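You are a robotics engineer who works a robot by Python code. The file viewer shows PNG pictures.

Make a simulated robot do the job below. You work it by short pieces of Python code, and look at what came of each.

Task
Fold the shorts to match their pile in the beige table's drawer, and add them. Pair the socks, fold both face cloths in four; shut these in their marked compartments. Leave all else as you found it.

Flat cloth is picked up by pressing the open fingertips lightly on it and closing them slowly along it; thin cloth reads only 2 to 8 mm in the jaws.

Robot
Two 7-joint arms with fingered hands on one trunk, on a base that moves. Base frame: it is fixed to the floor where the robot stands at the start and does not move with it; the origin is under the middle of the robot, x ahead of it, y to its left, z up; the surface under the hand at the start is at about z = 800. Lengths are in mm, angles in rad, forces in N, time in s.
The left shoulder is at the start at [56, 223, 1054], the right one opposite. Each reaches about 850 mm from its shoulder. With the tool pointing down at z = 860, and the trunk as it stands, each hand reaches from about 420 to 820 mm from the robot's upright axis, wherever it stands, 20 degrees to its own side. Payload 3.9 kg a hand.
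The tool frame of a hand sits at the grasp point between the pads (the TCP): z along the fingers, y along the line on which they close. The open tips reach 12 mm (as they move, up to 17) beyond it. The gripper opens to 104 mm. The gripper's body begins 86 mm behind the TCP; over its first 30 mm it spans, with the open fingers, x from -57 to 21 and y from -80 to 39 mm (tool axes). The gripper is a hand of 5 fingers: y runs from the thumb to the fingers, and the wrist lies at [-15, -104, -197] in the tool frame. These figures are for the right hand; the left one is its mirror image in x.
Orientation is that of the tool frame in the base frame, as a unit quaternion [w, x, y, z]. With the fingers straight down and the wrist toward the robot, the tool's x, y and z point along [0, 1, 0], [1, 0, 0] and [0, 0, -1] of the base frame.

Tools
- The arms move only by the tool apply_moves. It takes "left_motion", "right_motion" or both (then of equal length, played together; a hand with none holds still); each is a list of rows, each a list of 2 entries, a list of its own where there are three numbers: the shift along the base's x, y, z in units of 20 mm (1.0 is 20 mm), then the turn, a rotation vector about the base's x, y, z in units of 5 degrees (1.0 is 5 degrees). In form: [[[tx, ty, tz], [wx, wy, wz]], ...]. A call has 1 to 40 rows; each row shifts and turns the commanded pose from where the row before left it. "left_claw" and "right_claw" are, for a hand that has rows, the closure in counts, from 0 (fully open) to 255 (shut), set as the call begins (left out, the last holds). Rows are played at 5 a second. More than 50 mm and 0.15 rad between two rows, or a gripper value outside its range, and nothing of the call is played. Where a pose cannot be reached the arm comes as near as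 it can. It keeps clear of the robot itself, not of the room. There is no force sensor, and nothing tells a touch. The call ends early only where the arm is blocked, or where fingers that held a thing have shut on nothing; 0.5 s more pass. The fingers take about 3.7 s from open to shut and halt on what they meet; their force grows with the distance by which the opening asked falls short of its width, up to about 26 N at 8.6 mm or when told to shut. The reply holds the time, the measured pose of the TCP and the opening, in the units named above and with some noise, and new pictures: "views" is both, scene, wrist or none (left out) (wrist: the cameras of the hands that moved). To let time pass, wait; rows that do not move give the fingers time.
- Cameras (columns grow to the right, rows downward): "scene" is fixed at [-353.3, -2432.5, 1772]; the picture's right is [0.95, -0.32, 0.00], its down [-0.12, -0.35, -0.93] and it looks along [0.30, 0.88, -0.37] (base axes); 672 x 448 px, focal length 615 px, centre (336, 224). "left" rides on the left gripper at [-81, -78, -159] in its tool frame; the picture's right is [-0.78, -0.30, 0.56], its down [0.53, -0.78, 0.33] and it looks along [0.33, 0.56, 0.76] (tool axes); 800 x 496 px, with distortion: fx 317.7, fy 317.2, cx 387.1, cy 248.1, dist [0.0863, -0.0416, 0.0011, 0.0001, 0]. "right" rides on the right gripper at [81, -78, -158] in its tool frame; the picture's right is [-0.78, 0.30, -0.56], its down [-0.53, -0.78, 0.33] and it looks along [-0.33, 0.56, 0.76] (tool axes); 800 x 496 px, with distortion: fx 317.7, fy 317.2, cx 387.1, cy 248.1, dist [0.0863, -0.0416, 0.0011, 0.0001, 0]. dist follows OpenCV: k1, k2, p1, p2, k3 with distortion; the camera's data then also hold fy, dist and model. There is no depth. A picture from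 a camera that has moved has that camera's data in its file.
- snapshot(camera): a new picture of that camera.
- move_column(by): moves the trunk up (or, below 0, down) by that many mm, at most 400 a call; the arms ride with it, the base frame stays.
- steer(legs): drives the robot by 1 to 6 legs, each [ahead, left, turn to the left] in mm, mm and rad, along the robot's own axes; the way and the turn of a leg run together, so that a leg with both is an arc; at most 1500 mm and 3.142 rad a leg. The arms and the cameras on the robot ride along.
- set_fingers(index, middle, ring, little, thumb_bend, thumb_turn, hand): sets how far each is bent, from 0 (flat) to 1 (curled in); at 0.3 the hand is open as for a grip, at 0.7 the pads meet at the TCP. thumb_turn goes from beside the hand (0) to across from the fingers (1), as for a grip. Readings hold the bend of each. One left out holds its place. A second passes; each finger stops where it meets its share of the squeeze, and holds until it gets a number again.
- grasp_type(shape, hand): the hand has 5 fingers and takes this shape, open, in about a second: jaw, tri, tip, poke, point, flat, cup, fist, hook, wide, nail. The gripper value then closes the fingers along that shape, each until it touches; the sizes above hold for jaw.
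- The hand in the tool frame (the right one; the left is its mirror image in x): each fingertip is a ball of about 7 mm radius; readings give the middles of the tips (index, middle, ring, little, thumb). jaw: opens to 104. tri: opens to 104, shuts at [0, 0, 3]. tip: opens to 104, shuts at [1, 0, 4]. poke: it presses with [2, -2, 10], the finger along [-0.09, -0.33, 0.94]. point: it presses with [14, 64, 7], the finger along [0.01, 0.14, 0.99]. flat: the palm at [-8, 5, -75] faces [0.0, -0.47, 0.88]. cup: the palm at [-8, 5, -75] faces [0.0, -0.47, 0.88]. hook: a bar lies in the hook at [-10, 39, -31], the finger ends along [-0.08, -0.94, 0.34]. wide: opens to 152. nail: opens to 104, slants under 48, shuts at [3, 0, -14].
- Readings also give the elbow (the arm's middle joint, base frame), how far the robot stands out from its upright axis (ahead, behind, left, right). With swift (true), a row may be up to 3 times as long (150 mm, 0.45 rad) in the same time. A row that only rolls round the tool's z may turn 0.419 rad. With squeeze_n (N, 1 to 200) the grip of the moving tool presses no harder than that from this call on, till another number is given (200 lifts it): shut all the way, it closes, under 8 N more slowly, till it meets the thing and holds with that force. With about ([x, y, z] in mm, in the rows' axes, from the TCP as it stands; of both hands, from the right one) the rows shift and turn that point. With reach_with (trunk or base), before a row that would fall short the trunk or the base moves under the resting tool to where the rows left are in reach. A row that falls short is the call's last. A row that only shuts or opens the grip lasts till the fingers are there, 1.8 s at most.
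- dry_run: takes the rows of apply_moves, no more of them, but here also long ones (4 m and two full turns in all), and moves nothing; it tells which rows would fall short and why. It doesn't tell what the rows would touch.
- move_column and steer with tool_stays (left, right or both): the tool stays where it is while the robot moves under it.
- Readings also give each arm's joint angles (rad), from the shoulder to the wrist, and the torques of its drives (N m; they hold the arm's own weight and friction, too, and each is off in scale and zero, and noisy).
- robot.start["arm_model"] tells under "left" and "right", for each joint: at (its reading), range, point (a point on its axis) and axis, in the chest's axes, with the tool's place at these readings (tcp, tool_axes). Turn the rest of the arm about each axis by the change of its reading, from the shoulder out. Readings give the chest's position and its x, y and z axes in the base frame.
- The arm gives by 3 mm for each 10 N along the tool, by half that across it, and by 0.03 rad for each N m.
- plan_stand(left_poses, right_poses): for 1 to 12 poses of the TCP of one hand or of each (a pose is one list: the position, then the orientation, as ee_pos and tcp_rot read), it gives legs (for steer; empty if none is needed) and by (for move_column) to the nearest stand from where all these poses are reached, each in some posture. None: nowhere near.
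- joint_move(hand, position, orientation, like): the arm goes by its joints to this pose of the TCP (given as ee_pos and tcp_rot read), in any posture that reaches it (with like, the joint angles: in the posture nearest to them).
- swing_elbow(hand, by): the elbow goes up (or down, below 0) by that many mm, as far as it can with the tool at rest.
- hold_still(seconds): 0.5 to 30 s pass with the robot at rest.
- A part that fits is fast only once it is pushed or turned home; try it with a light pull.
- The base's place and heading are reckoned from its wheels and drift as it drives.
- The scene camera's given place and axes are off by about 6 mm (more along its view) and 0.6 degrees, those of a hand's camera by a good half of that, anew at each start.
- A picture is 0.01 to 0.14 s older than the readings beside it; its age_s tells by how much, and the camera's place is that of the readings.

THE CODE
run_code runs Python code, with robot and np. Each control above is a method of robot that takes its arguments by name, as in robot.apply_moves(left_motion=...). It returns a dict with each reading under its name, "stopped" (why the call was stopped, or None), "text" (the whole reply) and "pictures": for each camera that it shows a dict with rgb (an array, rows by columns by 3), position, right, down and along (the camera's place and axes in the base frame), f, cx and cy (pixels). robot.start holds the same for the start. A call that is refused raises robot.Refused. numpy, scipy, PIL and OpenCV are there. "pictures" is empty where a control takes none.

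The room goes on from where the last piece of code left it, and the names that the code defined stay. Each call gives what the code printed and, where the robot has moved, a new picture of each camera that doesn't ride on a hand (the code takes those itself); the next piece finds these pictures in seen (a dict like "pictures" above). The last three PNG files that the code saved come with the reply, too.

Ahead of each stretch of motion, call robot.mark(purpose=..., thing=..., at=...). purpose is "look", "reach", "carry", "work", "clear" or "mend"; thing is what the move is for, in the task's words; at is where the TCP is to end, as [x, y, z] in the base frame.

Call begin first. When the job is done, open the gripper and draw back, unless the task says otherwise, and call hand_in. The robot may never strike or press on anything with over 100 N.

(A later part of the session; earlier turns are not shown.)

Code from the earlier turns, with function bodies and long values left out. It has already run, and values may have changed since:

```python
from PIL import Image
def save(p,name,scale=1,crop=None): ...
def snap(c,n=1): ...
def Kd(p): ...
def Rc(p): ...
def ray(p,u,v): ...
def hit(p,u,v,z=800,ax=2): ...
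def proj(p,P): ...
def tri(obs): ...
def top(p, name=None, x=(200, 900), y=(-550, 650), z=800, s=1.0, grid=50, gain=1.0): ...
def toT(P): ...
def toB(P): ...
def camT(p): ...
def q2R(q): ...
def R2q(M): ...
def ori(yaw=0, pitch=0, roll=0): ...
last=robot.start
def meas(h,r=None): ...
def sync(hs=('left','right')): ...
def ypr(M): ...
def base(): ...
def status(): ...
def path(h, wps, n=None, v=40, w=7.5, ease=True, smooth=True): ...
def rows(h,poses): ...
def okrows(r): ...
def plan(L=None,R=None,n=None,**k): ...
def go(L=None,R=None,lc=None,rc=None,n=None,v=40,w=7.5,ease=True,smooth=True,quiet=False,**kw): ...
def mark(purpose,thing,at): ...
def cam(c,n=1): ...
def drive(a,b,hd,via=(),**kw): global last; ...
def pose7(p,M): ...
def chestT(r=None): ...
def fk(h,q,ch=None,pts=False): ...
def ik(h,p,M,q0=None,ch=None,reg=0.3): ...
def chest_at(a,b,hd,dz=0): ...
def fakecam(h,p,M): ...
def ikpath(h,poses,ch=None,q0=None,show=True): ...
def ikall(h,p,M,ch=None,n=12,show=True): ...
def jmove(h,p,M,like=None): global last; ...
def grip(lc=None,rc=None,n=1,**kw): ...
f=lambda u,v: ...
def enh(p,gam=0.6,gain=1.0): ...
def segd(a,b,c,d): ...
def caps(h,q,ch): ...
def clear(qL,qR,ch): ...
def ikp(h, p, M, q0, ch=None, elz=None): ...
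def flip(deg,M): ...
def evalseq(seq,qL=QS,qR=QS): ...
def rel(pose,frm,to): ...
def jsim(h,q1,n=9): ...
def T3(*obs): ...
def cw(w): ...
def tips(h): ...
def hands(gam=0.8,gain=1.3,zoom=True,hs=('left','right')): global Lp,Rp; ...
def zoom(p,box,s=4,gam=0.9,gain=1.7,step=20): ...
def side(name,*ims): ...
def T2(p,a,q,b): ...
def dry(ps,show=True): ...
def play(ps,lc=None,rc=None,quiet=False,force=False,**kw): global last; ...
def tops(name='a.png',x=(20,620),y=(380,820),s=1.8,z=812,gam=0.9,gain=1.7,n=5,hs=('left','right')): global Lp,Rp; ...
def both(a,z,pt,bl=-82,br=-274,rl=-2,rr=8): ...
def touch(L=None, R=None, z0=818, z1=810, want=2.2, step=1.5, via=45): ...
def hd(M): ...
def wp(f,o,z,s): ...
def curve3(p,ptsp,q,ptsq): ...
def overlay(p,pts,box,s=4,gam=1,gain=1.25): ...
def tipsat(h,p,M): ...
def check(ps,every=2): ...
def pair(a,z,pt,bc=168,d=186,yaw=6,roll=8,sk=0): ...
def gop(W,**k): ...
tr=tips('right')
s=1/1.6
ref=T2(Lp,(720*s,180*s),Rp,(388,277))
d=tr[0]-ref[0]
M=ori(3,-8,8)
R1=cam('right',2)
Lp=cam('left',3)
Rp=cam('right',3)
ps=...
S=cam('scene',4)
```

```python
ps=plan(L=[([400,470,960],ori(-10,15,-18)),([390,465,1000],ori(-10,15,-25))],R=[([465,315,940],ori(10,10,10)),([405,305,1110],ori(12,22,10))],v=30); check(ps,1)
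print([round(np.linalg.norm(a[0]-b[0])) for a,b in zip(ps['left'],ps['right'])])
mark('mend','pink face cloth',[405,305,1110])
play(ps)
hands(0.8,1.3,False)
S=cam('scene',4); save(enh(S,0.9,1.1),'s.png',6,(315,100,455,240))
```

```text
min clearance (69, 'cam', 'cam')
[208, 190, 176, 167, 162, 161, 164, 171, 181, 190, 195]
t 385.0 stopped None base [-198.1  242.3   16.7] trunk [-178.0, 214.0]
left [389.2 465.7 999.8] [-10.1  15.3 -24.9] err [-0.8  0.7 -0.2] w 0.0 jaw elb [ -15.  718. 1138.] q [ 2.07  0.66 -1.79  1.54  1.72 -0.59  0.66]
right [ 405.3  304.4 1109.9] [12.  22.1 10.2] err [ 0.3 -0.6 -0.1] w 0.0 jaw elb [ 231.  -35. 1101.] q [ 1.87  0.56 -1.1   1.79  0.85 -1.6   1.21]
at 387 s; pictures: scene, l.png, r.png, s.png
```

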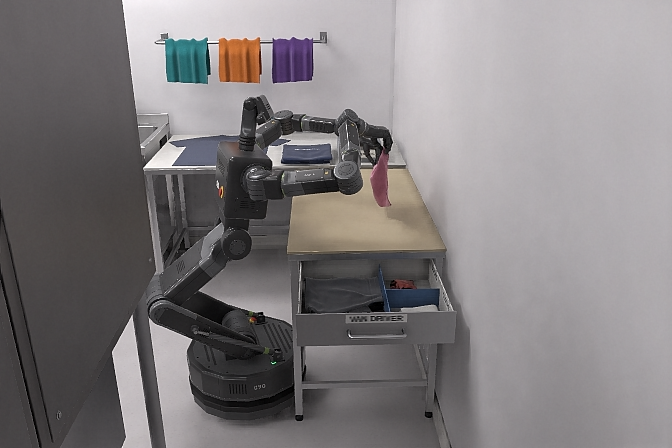

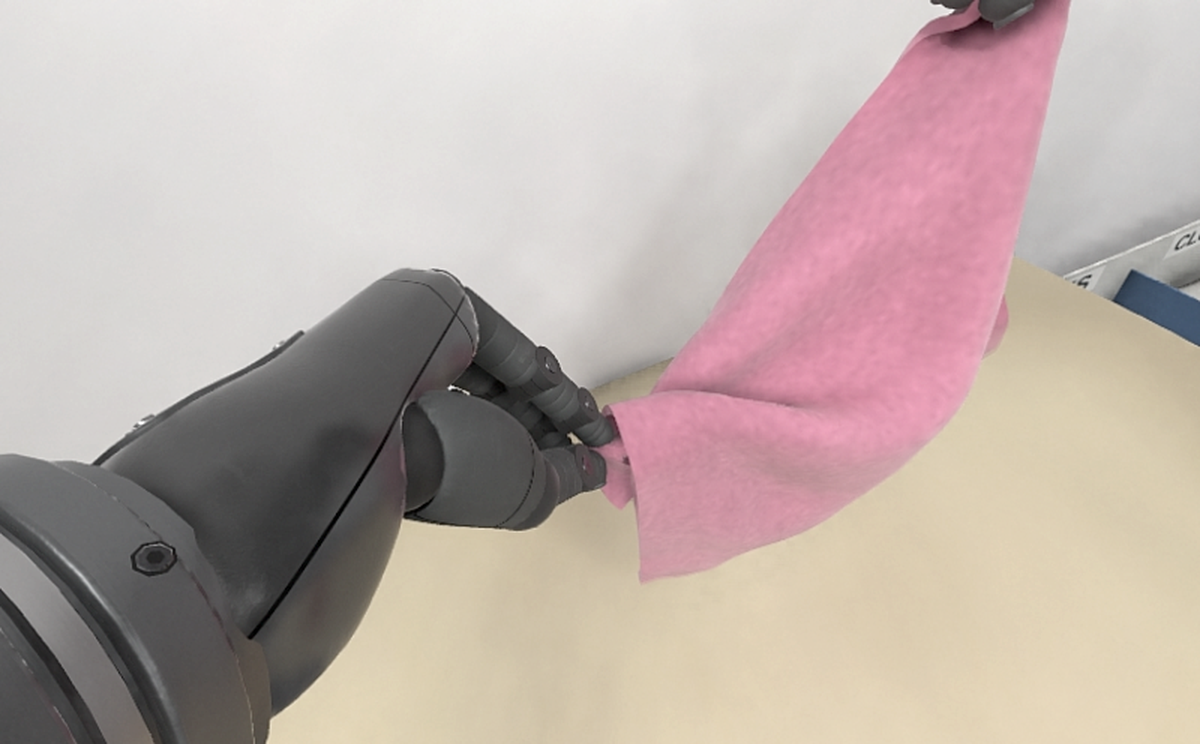

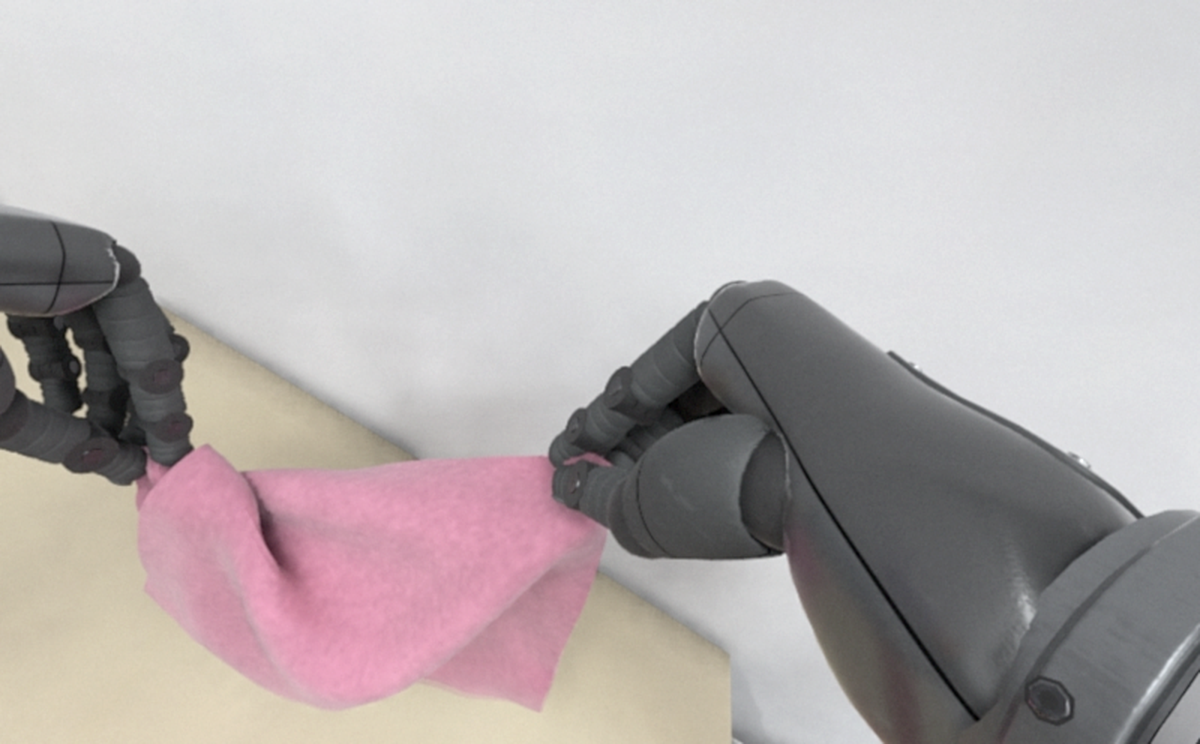

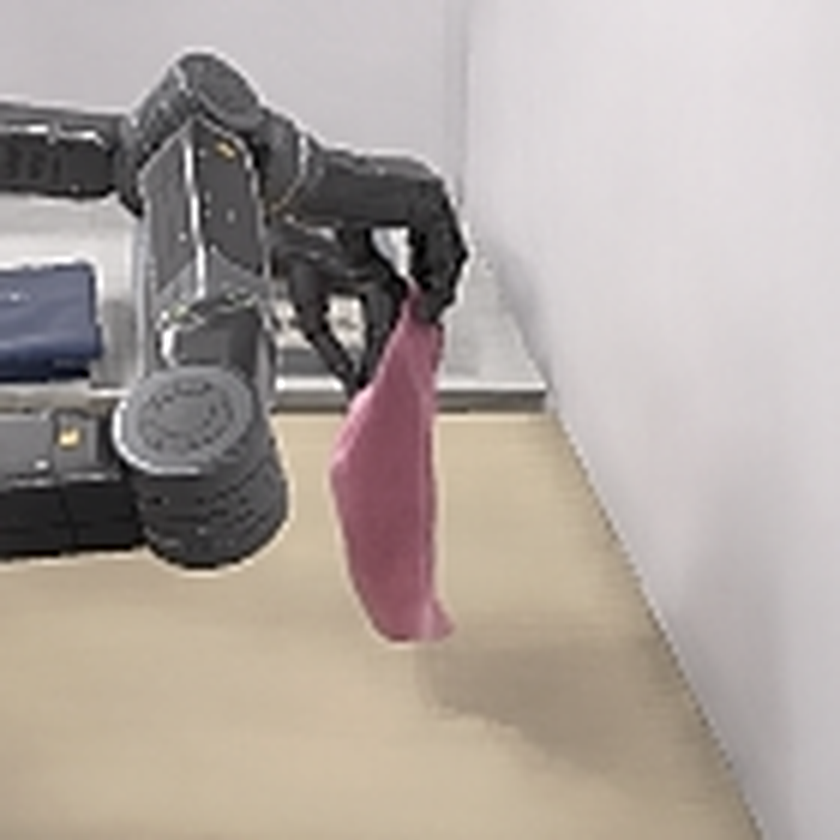

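```python
ps=plan(L=[([392,415,915],ori(-8,15,-38))],v=24); check(ps,1)
mark('mend','pink face cloth',[385,470,905])
play(ps,quiet=True)
go(L=[([392,418,917],ori(-8,15,-38))],lc=cw(44),n=4,quiet=True)
go(L=[([385,470,910],ori(-8,15,-42))],v=16)
import time; time.sleep(1.0)
hands(0.8,1.3,False)
S=cam('scene',4); save(enh(S,0.9,1.1),'s.png',6,(315,100,455,240))
```

```text
min clearance (111, 'cam', 'cam')
t 392.1 stopped None base [-198.1  242.3   16.7] trunk [-178.0, 214.0]
left [384.1 472.4 909.1] [ -7.8  14.9 -42. ] err [-0.9  2.4 -0.9] w 44.2 jaw elb [ -25.  739. 1055.] q [ 1.75  0.75 -1.69  1.54  1.86 -0.38  0.54]
right [ 405.9  305.2 1109.8] [12.  22.1 10.2] err [ 0.9  0.2 -0.2] w 0.0 jaw elb [ 231.  -34. 1101.] q [ 1.87  0.56 -1.1   1.78  0.84 -1.6   1.21]
at 395 s; pictures: scene, l.png, r.png, s.png
```

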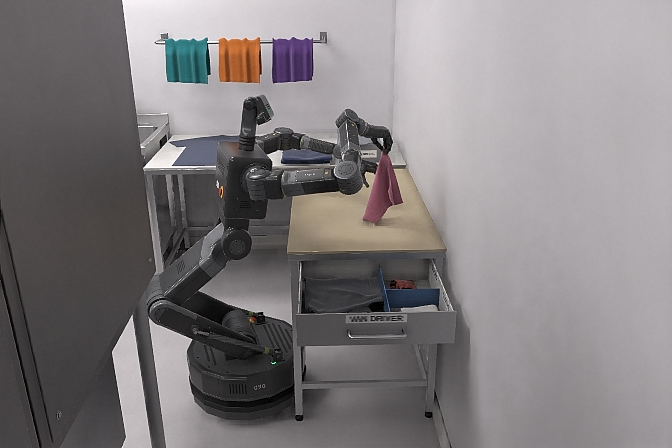

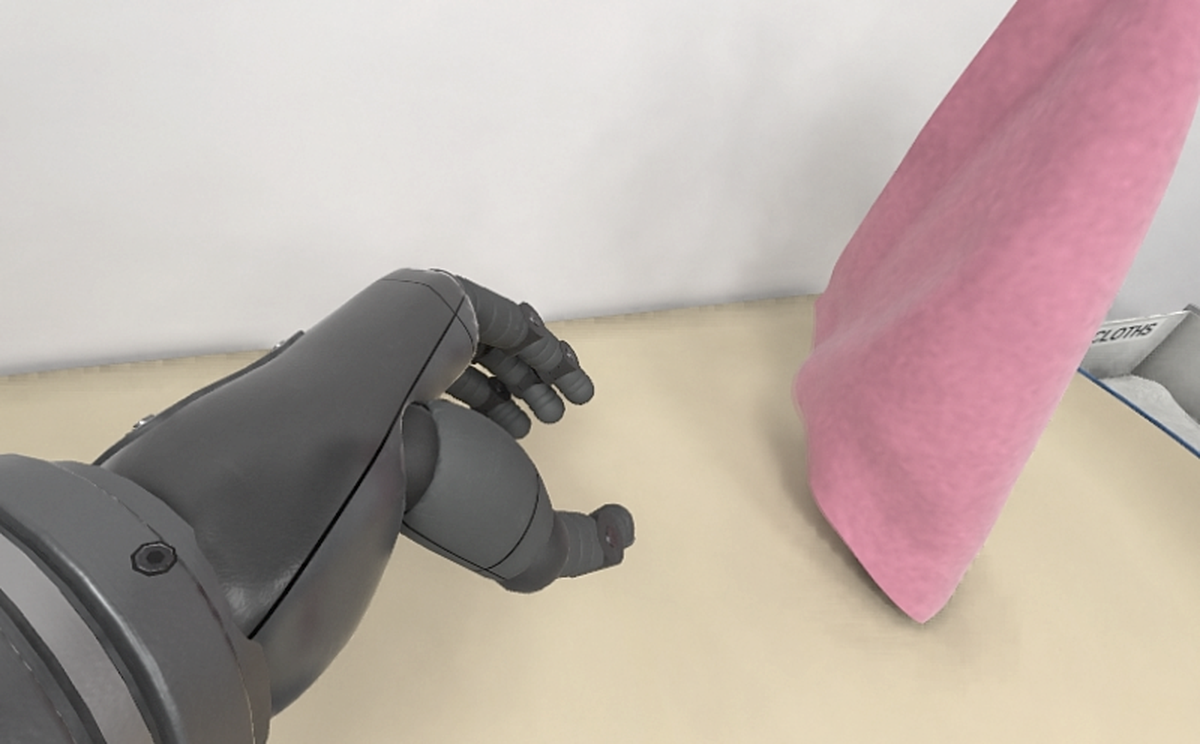

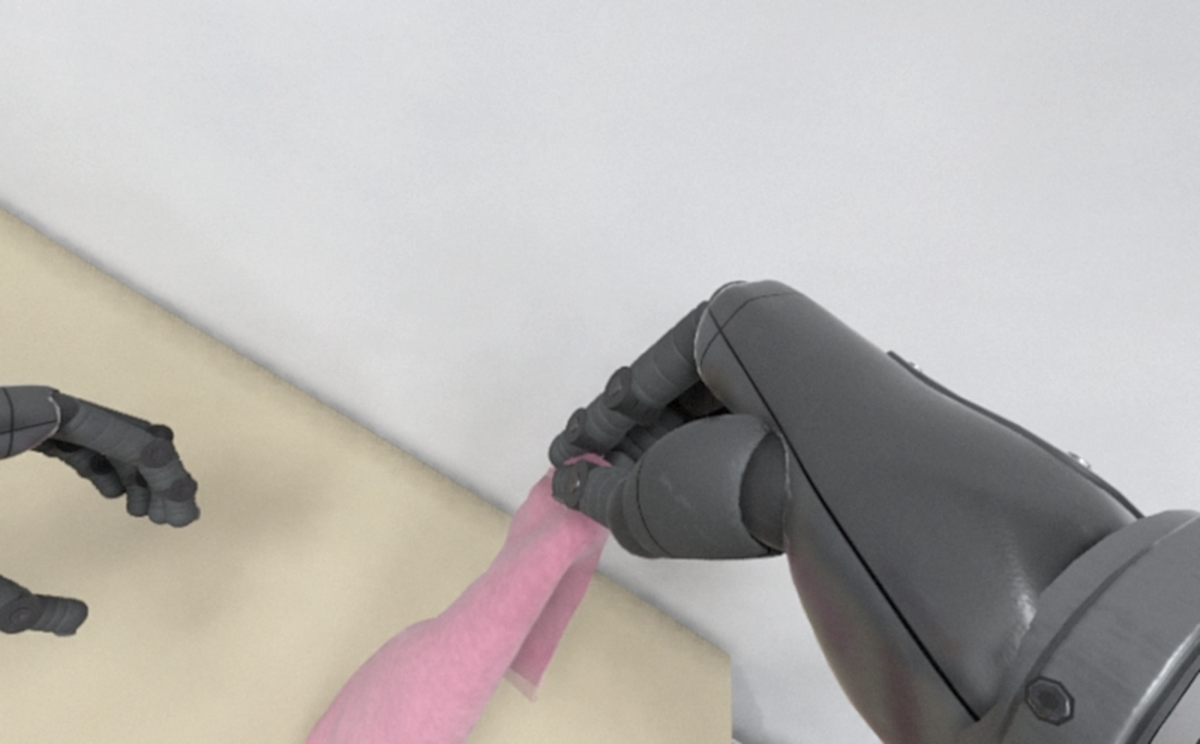

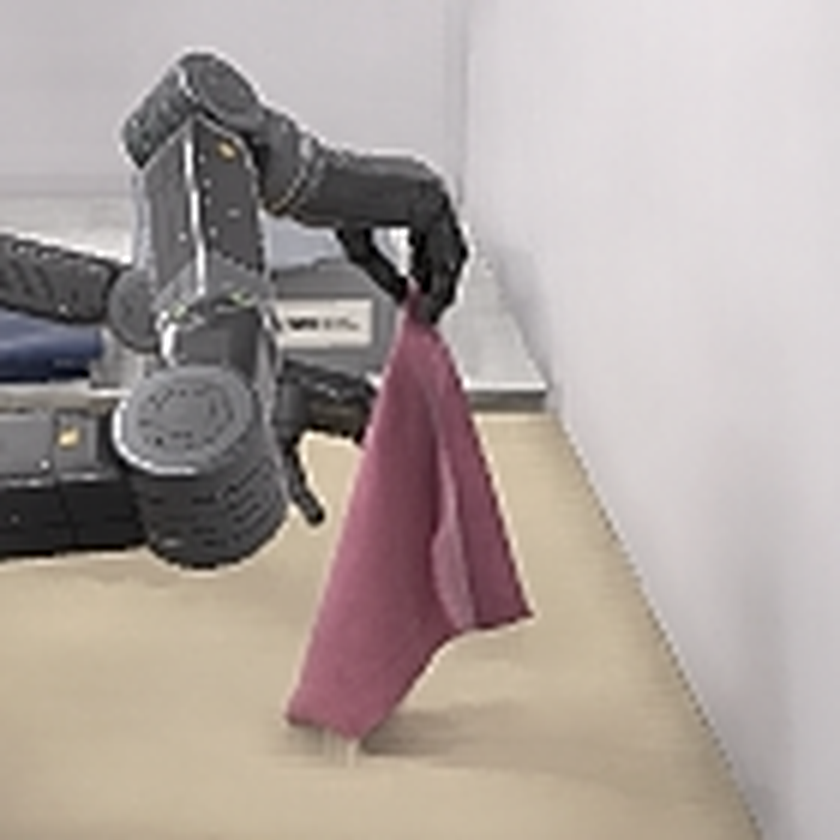

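```python
S=cam('scene',8); Lp=cam('left',4); Rp=cam('right',4)
ps_=proj(S,np.array([meas('right')[0]])); print('TCP in scene',ps_)
Image.fromarray(np.asarray(zoom(S,(350,135,420,235),10,0.8,1.1,10))).save('s.png')
Image.fromarray(np.asarray(zoom(Rp,(200,280,440,496),4.5,0.8,1.2,20))).save('r.png')
Image.fromarray(np.asarray(zoom(Lp,(500,0,800,440),2.4,0.8,1.2,20))).save('l.png')
for nm,uv in (('far',(403.7,202.5)),('mid',(393.7,204.7))):
    print(nm,T2(S,uv,Rp,(535/1.5,698/1.5)),[hit(S,*uv,b,1).round() for b in (250,300,350)])
print('front bottom',T2(S,(363,220),Lp,(922/1.5,622/1.5)))
print(hit(Lp,815/1.5,300/1.5,860).round(),hit(Lp,795/1.5,385/1.5,840).round(),hit(Lp,813/1.5,497/1.5,805).round())
```

```text
TCP in scene [[386.37673542 149.79830581]]
far (array([449.8, 218.8, 899.6]), np.float64(27.2)) [array([478., 250., 899.]), array([486., 300., 881.]), array([494., 350., 862.])]
mid (array([427.9, 221.2, 898.3]), np.float64(5.8)) [array([437., 250., 890.]), array([444., 300., 871.]), array([451., 350., 853.])]
front bottom (array([317.4, 299.6, 804.5]), np.float64(4.5))
[533. 232. 860.] [465. 289. 840.] [399. 307. 805.]
at 395 s; pictures: s.png, r.png, l.png
```

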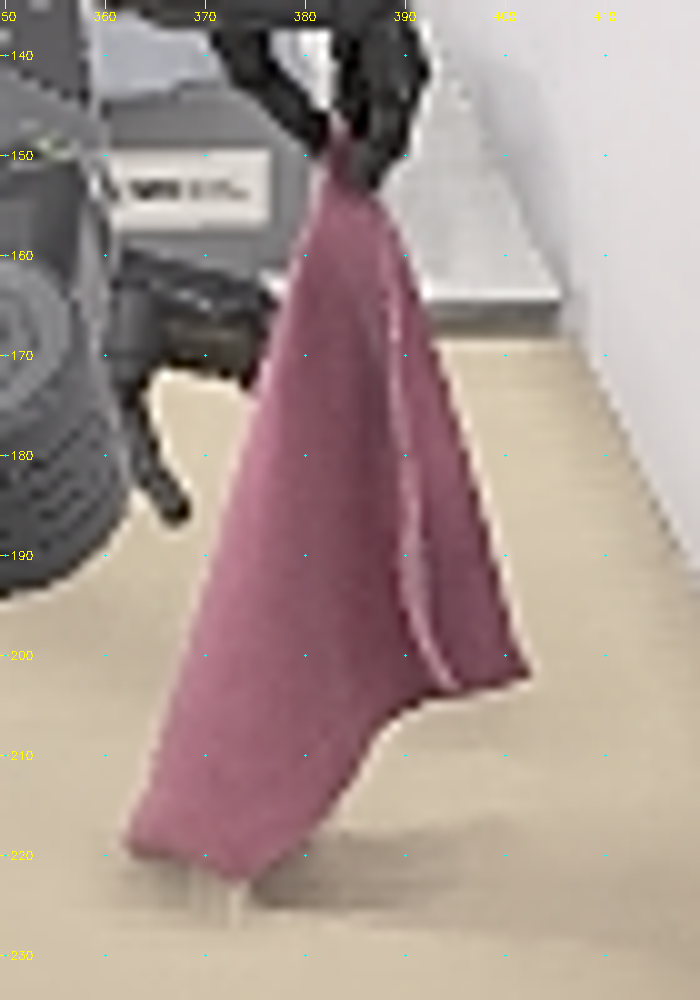

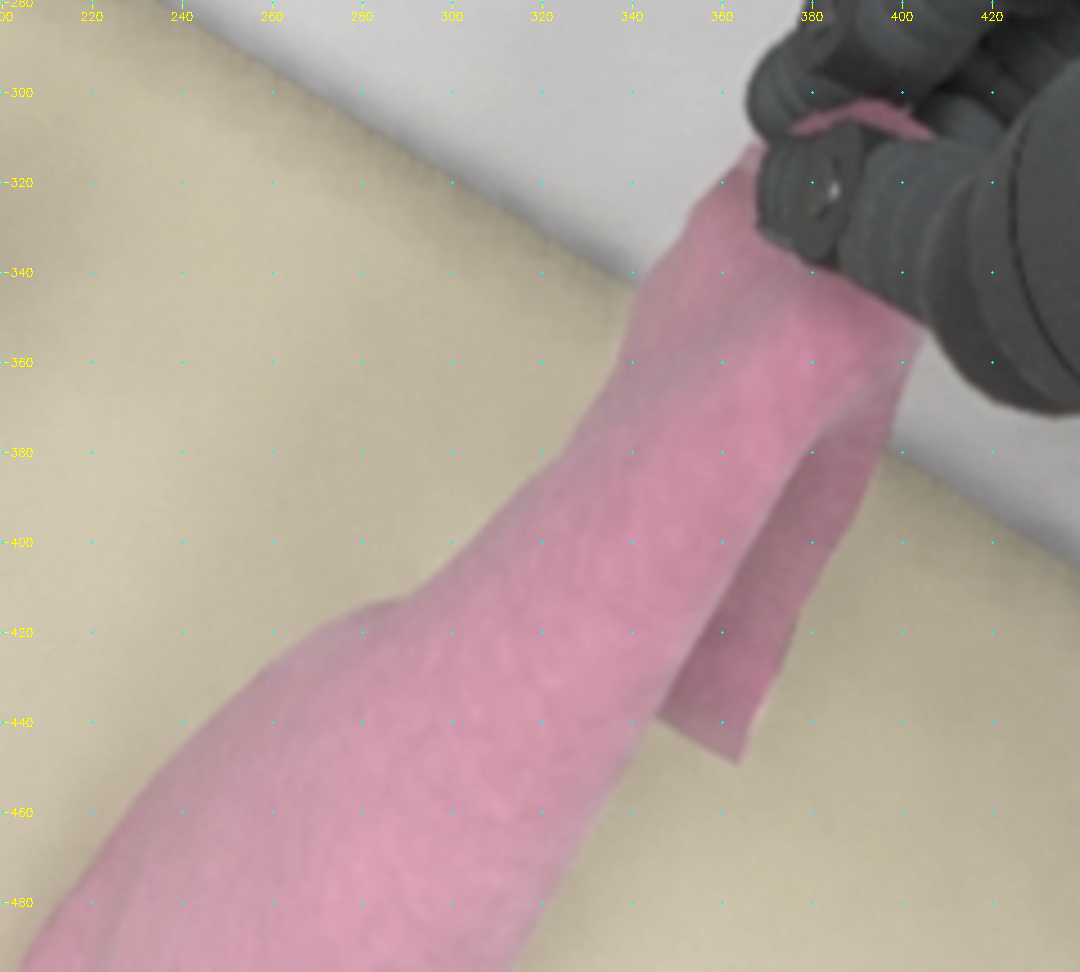

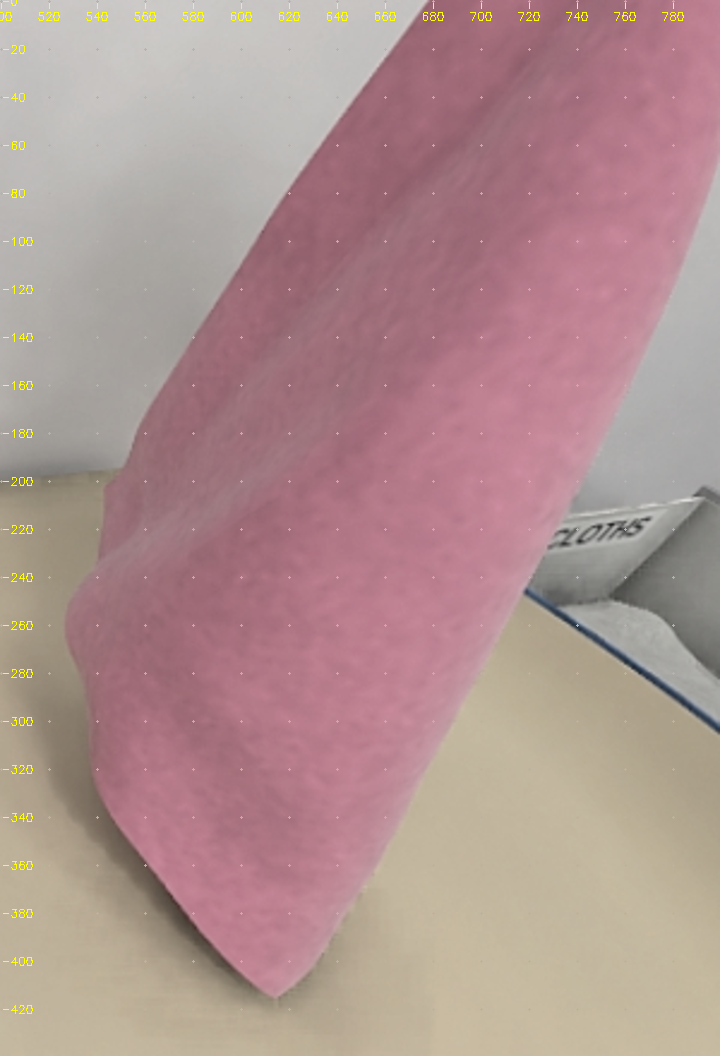

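```python
print('C2',T2(S,(402.3+2.5,202),Lp,(543,202)))
ps=plan(R=[([375,290,1165],ori(70,15,10))],v=20,w=6); check(ps,1)
q=np.array(last['right_joint angles']);ch=chestT()
for p,M in ps['right'][::3]:
    q,e=ik('right',p,M,q,ch,reg=2); print(p.round(),round(e,1),q.round(2),fk('right',q,ch,True)[2][3].round())
mark('work','pink face cloth',[375,290,1165])
play(ps); time.sleep(1.5)
hands(0.8,1.3,False)
S=cam('scene',4); Image.fromarray(np.asarray(zoom(S,(335,115,425,235),8,0.8,1.1,10))).save('s.png')
```

```text
C2 (array([487.9, 279.3, 891.1]), np.float64(1.0))
min clearance (210, 'cam', 'fing')
[ 403.  304. 1113.] 0.0 [ 1.86  0.59 -1.08  1.78  0.89 -1.56  1.15] [ 230.  -39. 1100.]
[ 395.  300. 1128.] 0.0 [ 1.83  0.64 -0.97  1.71  1.12 -1.41  0.82] [ 226.  -57. 1093.]
[ 387.  296. 1144.] 0.0 [ 1.81  0.63 -0.87  1.57  1.38 -1.39  0.45] [ 227.  -55. 1089.]
[ 378.  292. 1159.] 0.0 [ 1.82  0.57 -0.78  1.37  1.6  -1.48  0.09] [ 232.  -35. 1094.]
t 398.3 stopped None base [-198.1  242.3   16.7] trunk [-178.0, 214.0]
left [384.3 472.  909.3] [ -7.8  14.9 -42. ] err [-0.7  2.  -0.7] w 44.2 jaw elb [ -25.  739. 1056.] q [ 1.75  0.75 -1.69  1.54  1.86 -0.38  0.54]
right [ 375.7  289.5 1164.9] [70.  15.2 10. ] err [ 0.7 -0.5 -0.1] w 0.0 jaw elb [ 231.  -31. 1103.] q [ 1.86  0.54 -0.79  1.28  1.69 -1.52 -0.02]
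at 401 s; pictures: scene, l.png, r.png, s.png
```

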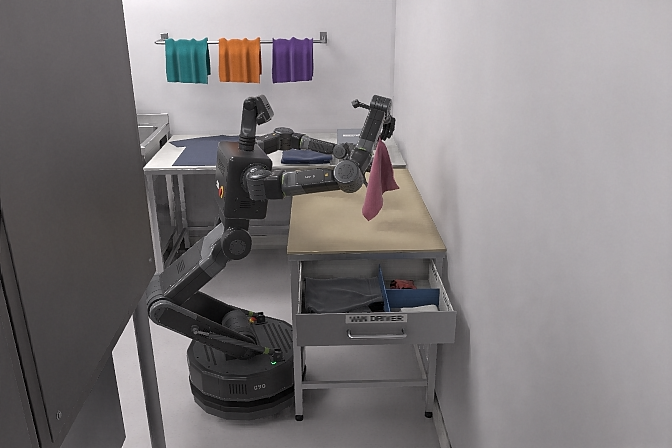

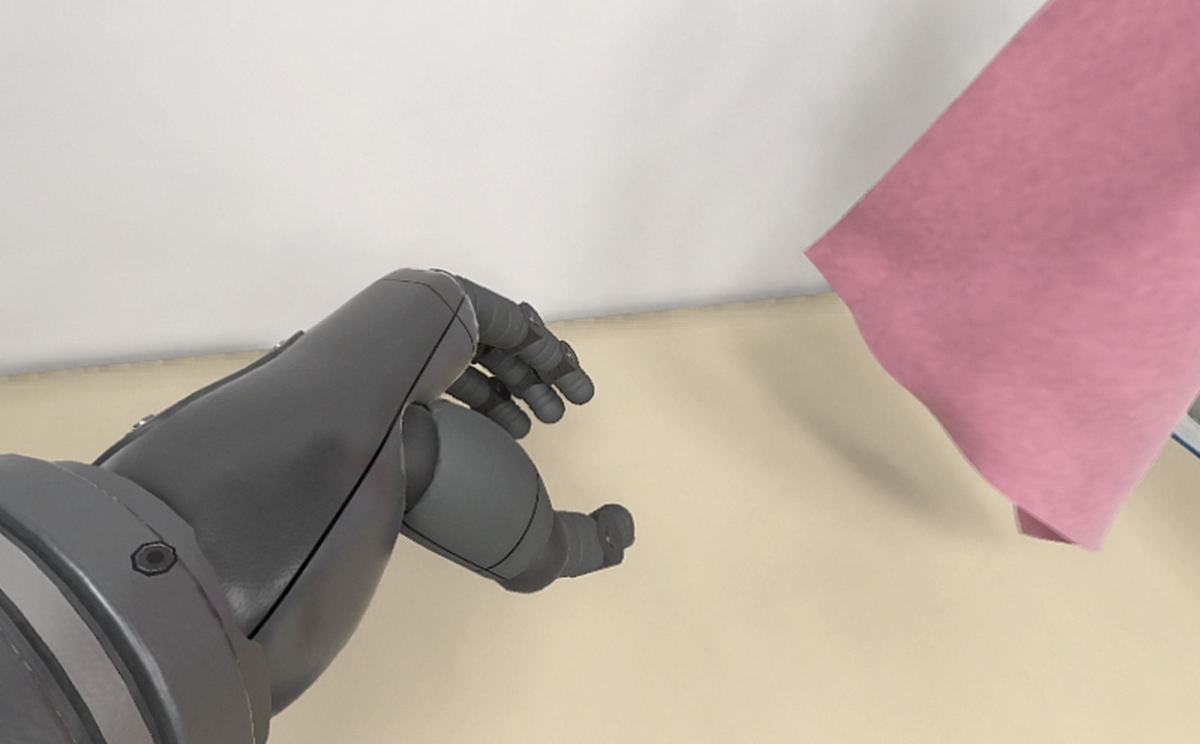

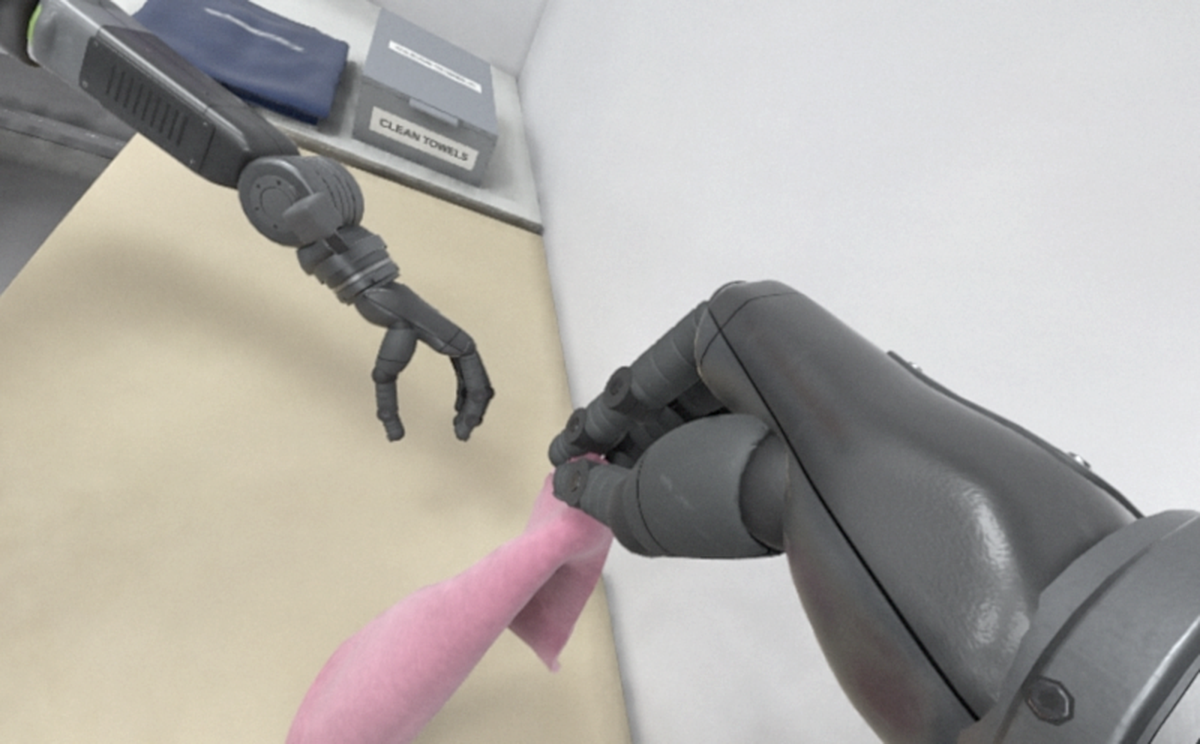

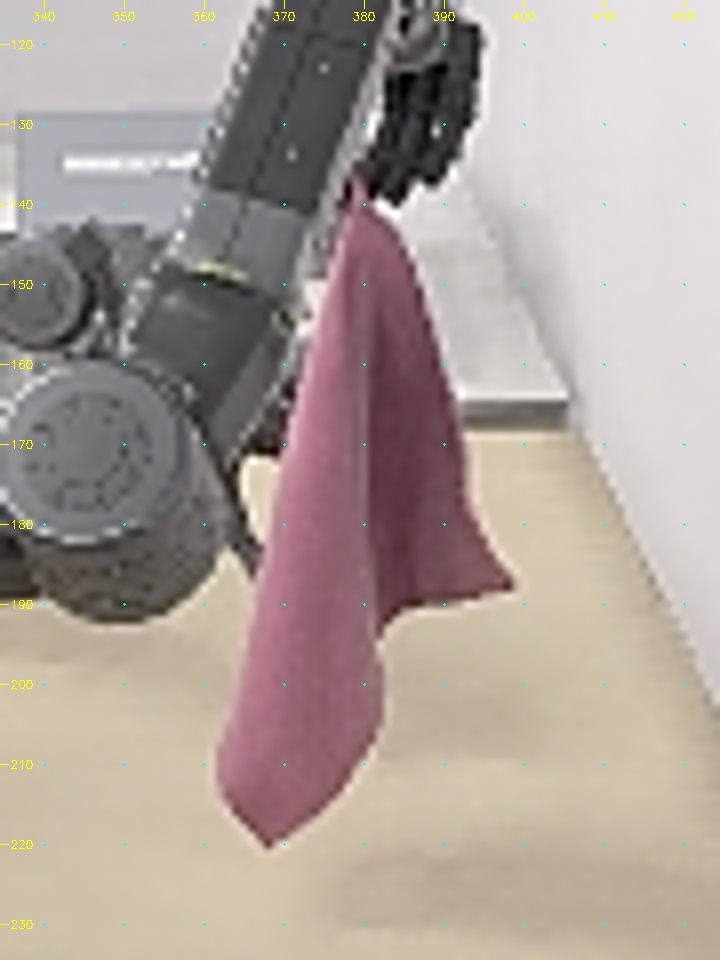

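```python
print('R+S',T2(S,(398.7+2.5,187.7),Rp,(556/1.5,668/1.5)),'L+S',T2(S,(398.7+2.5,187.7),Lp,(803/1.5,252/1.5)))
P=meas('right')[0]
for z in (900,910,920,930,940,950):
    X=hit(Lp,803/1.5,252/1.5,z); print(X.round(),np.linalg.norm(X-P).round(),proj(Rp,X[None]).round()*1.5,proj(S,X[None]).round(1))
print(np.array(Lp['position']).round())
Image.fromarray(np.asarray(zoom(Lp,(480,0,800,400),2.6,0.8,1.2,20))).save('l.png')
```

```text
R+S (array([463.8, 251.7, 962.5]), np.float64(1.6)) L+S (array([475.4, 319.2, 940.1]), np.float64(0.4))
[541. 255. 900.] 314.0 [[606.  670.5]] [[418.5 201.6]]
[524. 271. 910.] 296.0 [[591.  646.5]] [[414.1 198.1]]
[508. 287. 920.] 278.0 [[577.5 622.5]] [[409.7 194.6]]
[491. 303. 930.] 262.0 [[562.5 600. ]] [[405.4 191.2]]
[475. 319. 940.] 248.0 [[547.5 574.5]] [[401.  187.8]]
[458. 335. 950.] 235.0 [[532.5 550.5]] [[396.7 184.4]]
[ 272.  517. 1063.]
at 401 s; pictures: l.png
```

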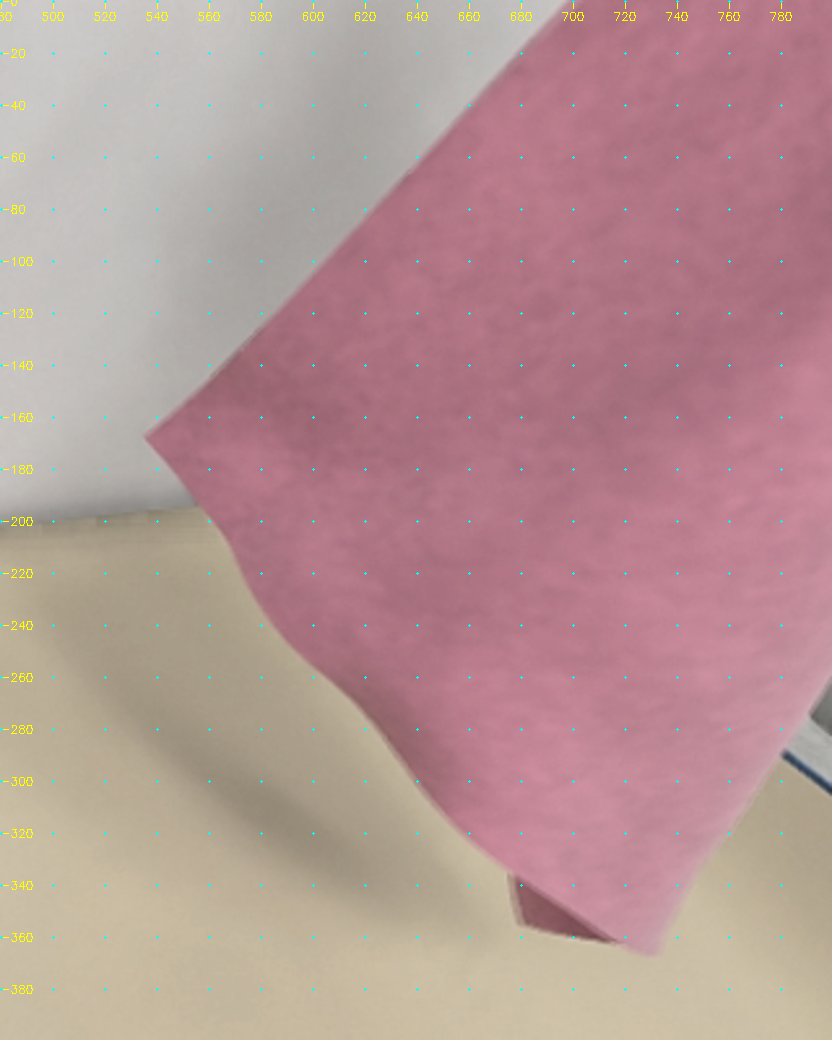

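```python
ps=plan(R=[([310,285,1170],ori(122,12,8))],v=16,w=5); check(ps,1)
q=np.array(last['right_joint angles']);ch=chestT()
for p,M in ps['right'][::3]+ps['right'][-1:]:
    q,e=ik('right',p,M,q,ch,reg=2); print(p.round(),round(e,1),q.round(2),fk('right',q,ch,True)[2][3].round())
mark('work','pink face cloth',[310,285,1170])
play(ps); time.sleep(1.5)
hands(0.8,1.3,False)
S=cam('scene',4); Image.fromarray(np.asarray(zoom(S,(325,115,415,235),8,0.8,1.1,10))).save('s.png')
```

```text
min clearance (200, 'cam', 'fing')
[ 372.  290. 1165.] 0.0 [ 1.85  0.54 -0.79  1.26  1.72 -1.54 -0.07] [ 233.  -26. 1103.]
[ 355.  288. 1167.] 0.0 [ 1.86  0.48 -0.75  1.15  1.83 -1.65 -0.28] [ 236.   -8. 1107.]
[ 338.  287. 1168.] 0.0 [ 1.88  0.41 -0.73  1.03  1.91 -1.79 -0.47] [ 237.   14. 1115.]
[ 322.  286. 1169.] 0.0 [ 1.91  0.33 -0.72  0.9   1.98 -1.94 -0.64] [ 236.   38. 1125.]
[ 310.  285. 1170.] 0.0 [ 1.99  0.32 -0.9   0.82  2.17 -1.98 -0.79] [ 231.   42. 1147.]
[ 310.  285. 1170.] 0.0 [ 1.99  0.32 -0.9   0.82  2.17 -1.98 -0.79] [ 231.   42. 1147.]
t 403.9 stopped None base [-198.1  242.3   16.7] trunk [-178.0, 214.0]
left [384.2 472.3 909.3] [ -7.8  14.9 -42. ] err [-0.8  2.3 -0.7] w 44.2 jaw elb [ -25.  739. 1056.] q [ 1.75  0.75 -1.69  1.54  1.86 -0.38  0.55]
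right [ 311.1  284.6 1170. ] [121.9  12.2   8. ] err [ 1.1 -0.4 -0. ] w 0.0 jaw elb [ 230.   41. 1146.] q [ 1.99  0.32 -0.88  0.82  2.16 -1.98 -0.78]
at 405 s; pictures: scene, l.png, r.png, s.png
```

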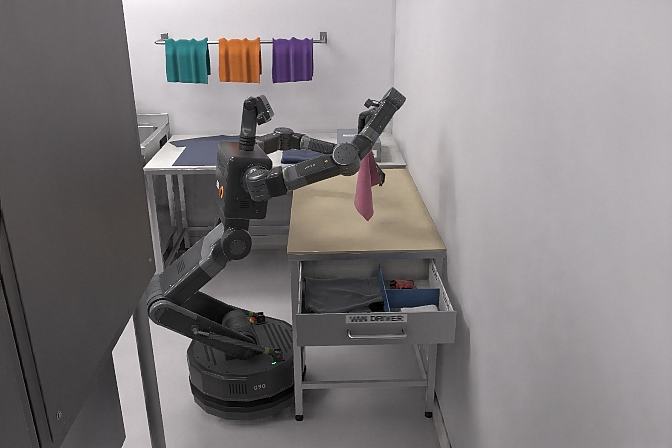

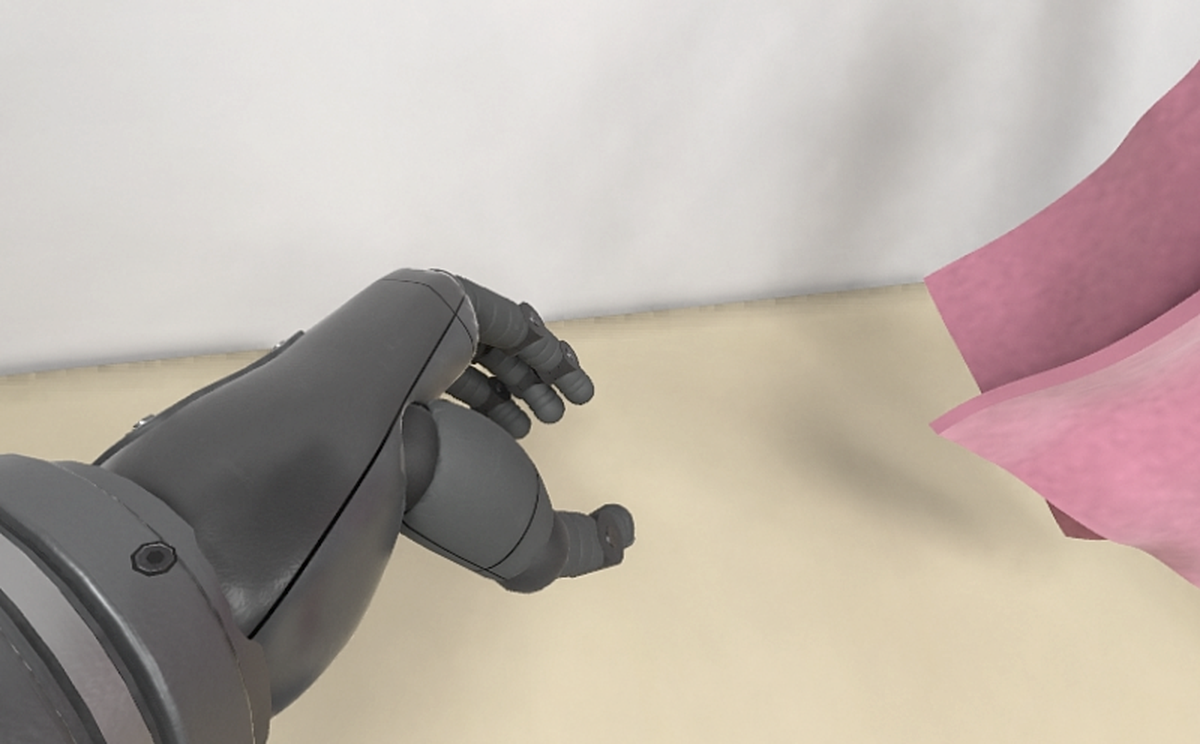

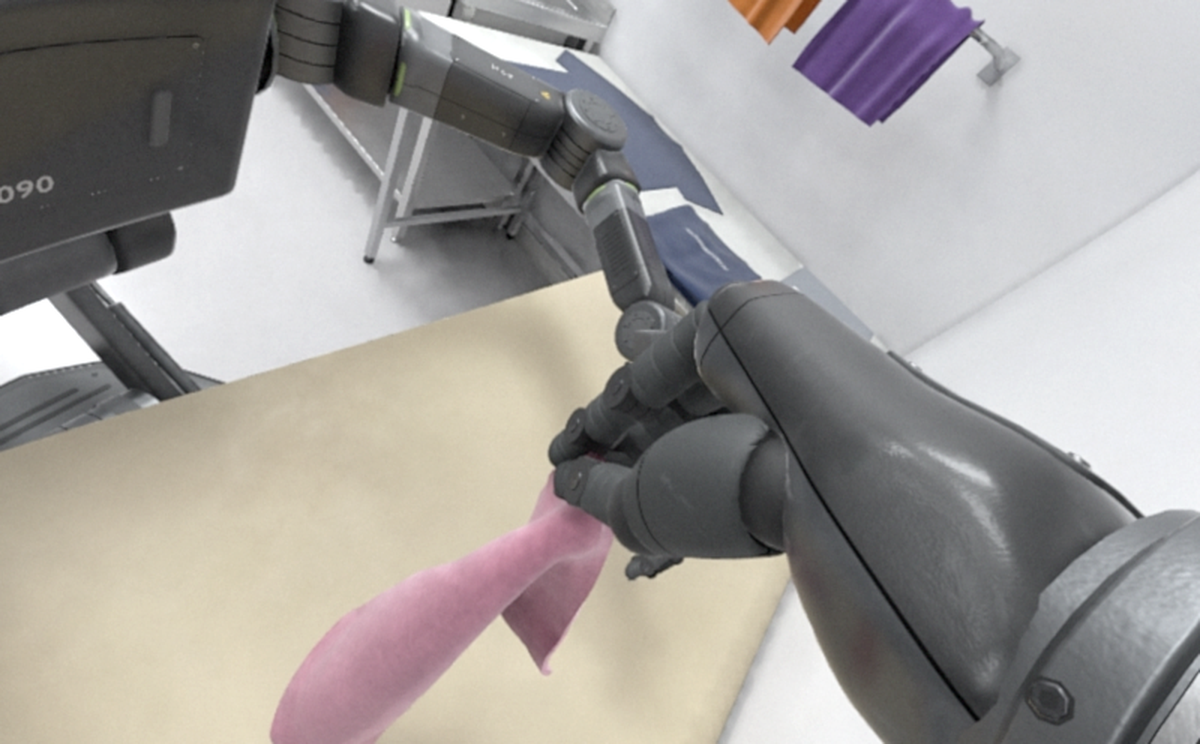

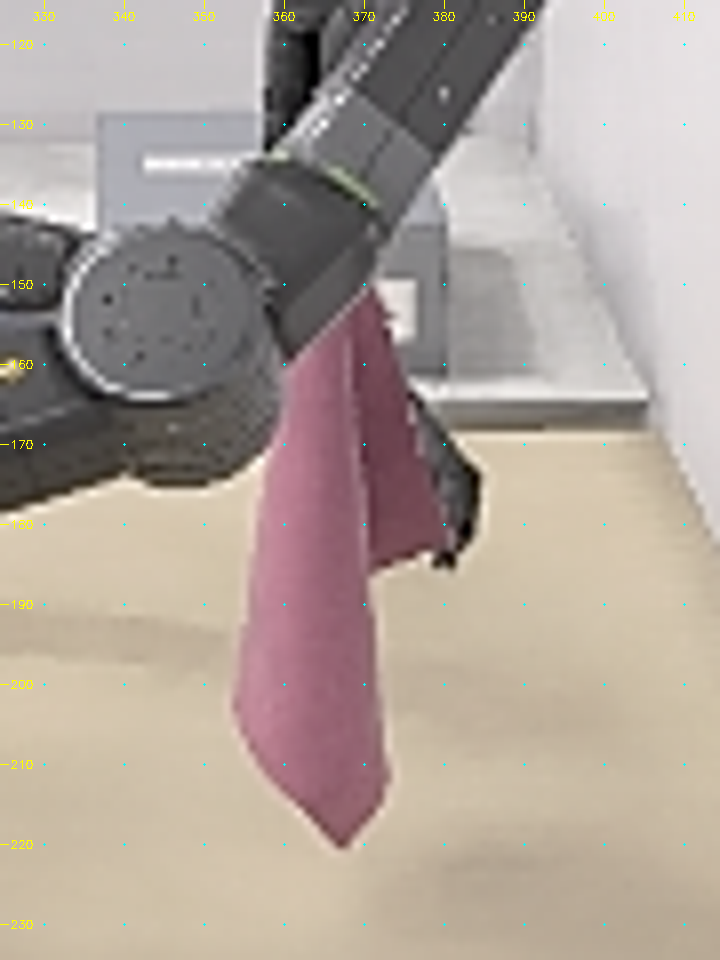

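```python
P=meas('right')[0]; LA=Lp
print('C3',T2(Lp,(924/1.5,279/1.5),Rp,(547/1.5,673/1.5)),T2(Lp,(924/1.5,279/1.5),S,(381+2.5,183)))
for z in (920,930,940,950,960):
    X=hit(Lp,930/1.5,428/1.5,z); print(X.round(),np.linalg.norm(X-P).round(),proj(Rp,X[None]).round()*1.5,proj(S,X[None]).round(1))
Image.fromarray(np.asarray(zoom(Lp,(580,100,800,420),3.4,0.8,1.2,20))).save('l.png')
```

```text
C3 (array([404.6, 320.4, 963.6]), np.float64(0.4)) (array([401.8, 322.1, 963.1]), np.float64(3.5))
[361. 331. 920.] 259.0 [[496.5 621. ]] [[373.8 191.7]]
[355. 344. 930.] 251.0 [[508.5 600. ]] [[372.1 188.5]]
[348. 357. 940.] 244.0 [[520.5 579. ]] [[370.4 185.4]]
[342. 370. 950.] 238.0 [[532.5 558. ]] [[368.7 182.2]]
[336. 383. 960.] 233.0 [[543.  538.5]] [[367.  179.1]]
at 405 s; pictures: l.png
```

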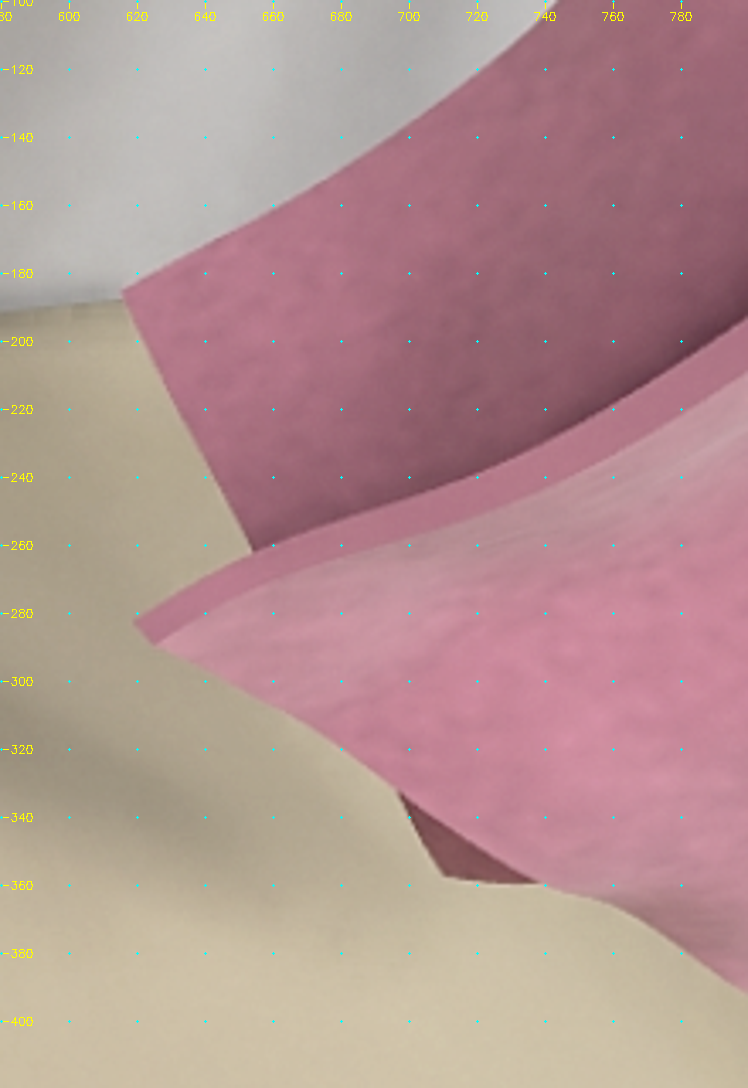

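```python
ps=plan(L=[([342,420,980],ori(0,10,-45))],v=20); check(ps,1)
mark('reach','pink face cloth',[342,420,980])
play(ps); time.sleep(0.5)
Lp=cam('left',3); LB=Lp; Rp=cam('right',3)
Image.fromarray(np.asarray(zoom(Lp,(340,150,740,450),3,0.8,1.2,20))).save('l.png'); save(enh(Rp,0.8,1.2),'r.png',1.5); print(tips('left').round(1))
```

```text
min clearance (134, 'cam', 'fing')
t 407.1 stopped None base [-198.1  242.3   16.7] trunk [-178.0, 214.0]
left [341.7 422.2 979.6] [  0.1  10.  -45.1] err [-0.3  2.2 -0.4] w 44.2 jaw elb [ -39.  736. 1133.] q [ 2.08  0.75 -1.9   1.8   1.48 -0.38  1.29]
right [ 311.2  284.5 1169.6] [121.9  12.4   8. ] err [ 1.2 -0.5 -0.4] w 0.0 jaw elb [ 230.   41. 1145.] q [ 1.99  0.32 -0.88  0.82  2.16 -1.98 -0.78]
[[370.5 419.8 984.5]
 [370.7 431.1 972.2]
 [370.2 445.4 963.5]
 [370.1 465.2 961.6]
 [312.8 416.6 974.1]]
at 408 s; pictures: scene, l.png, r.png
```

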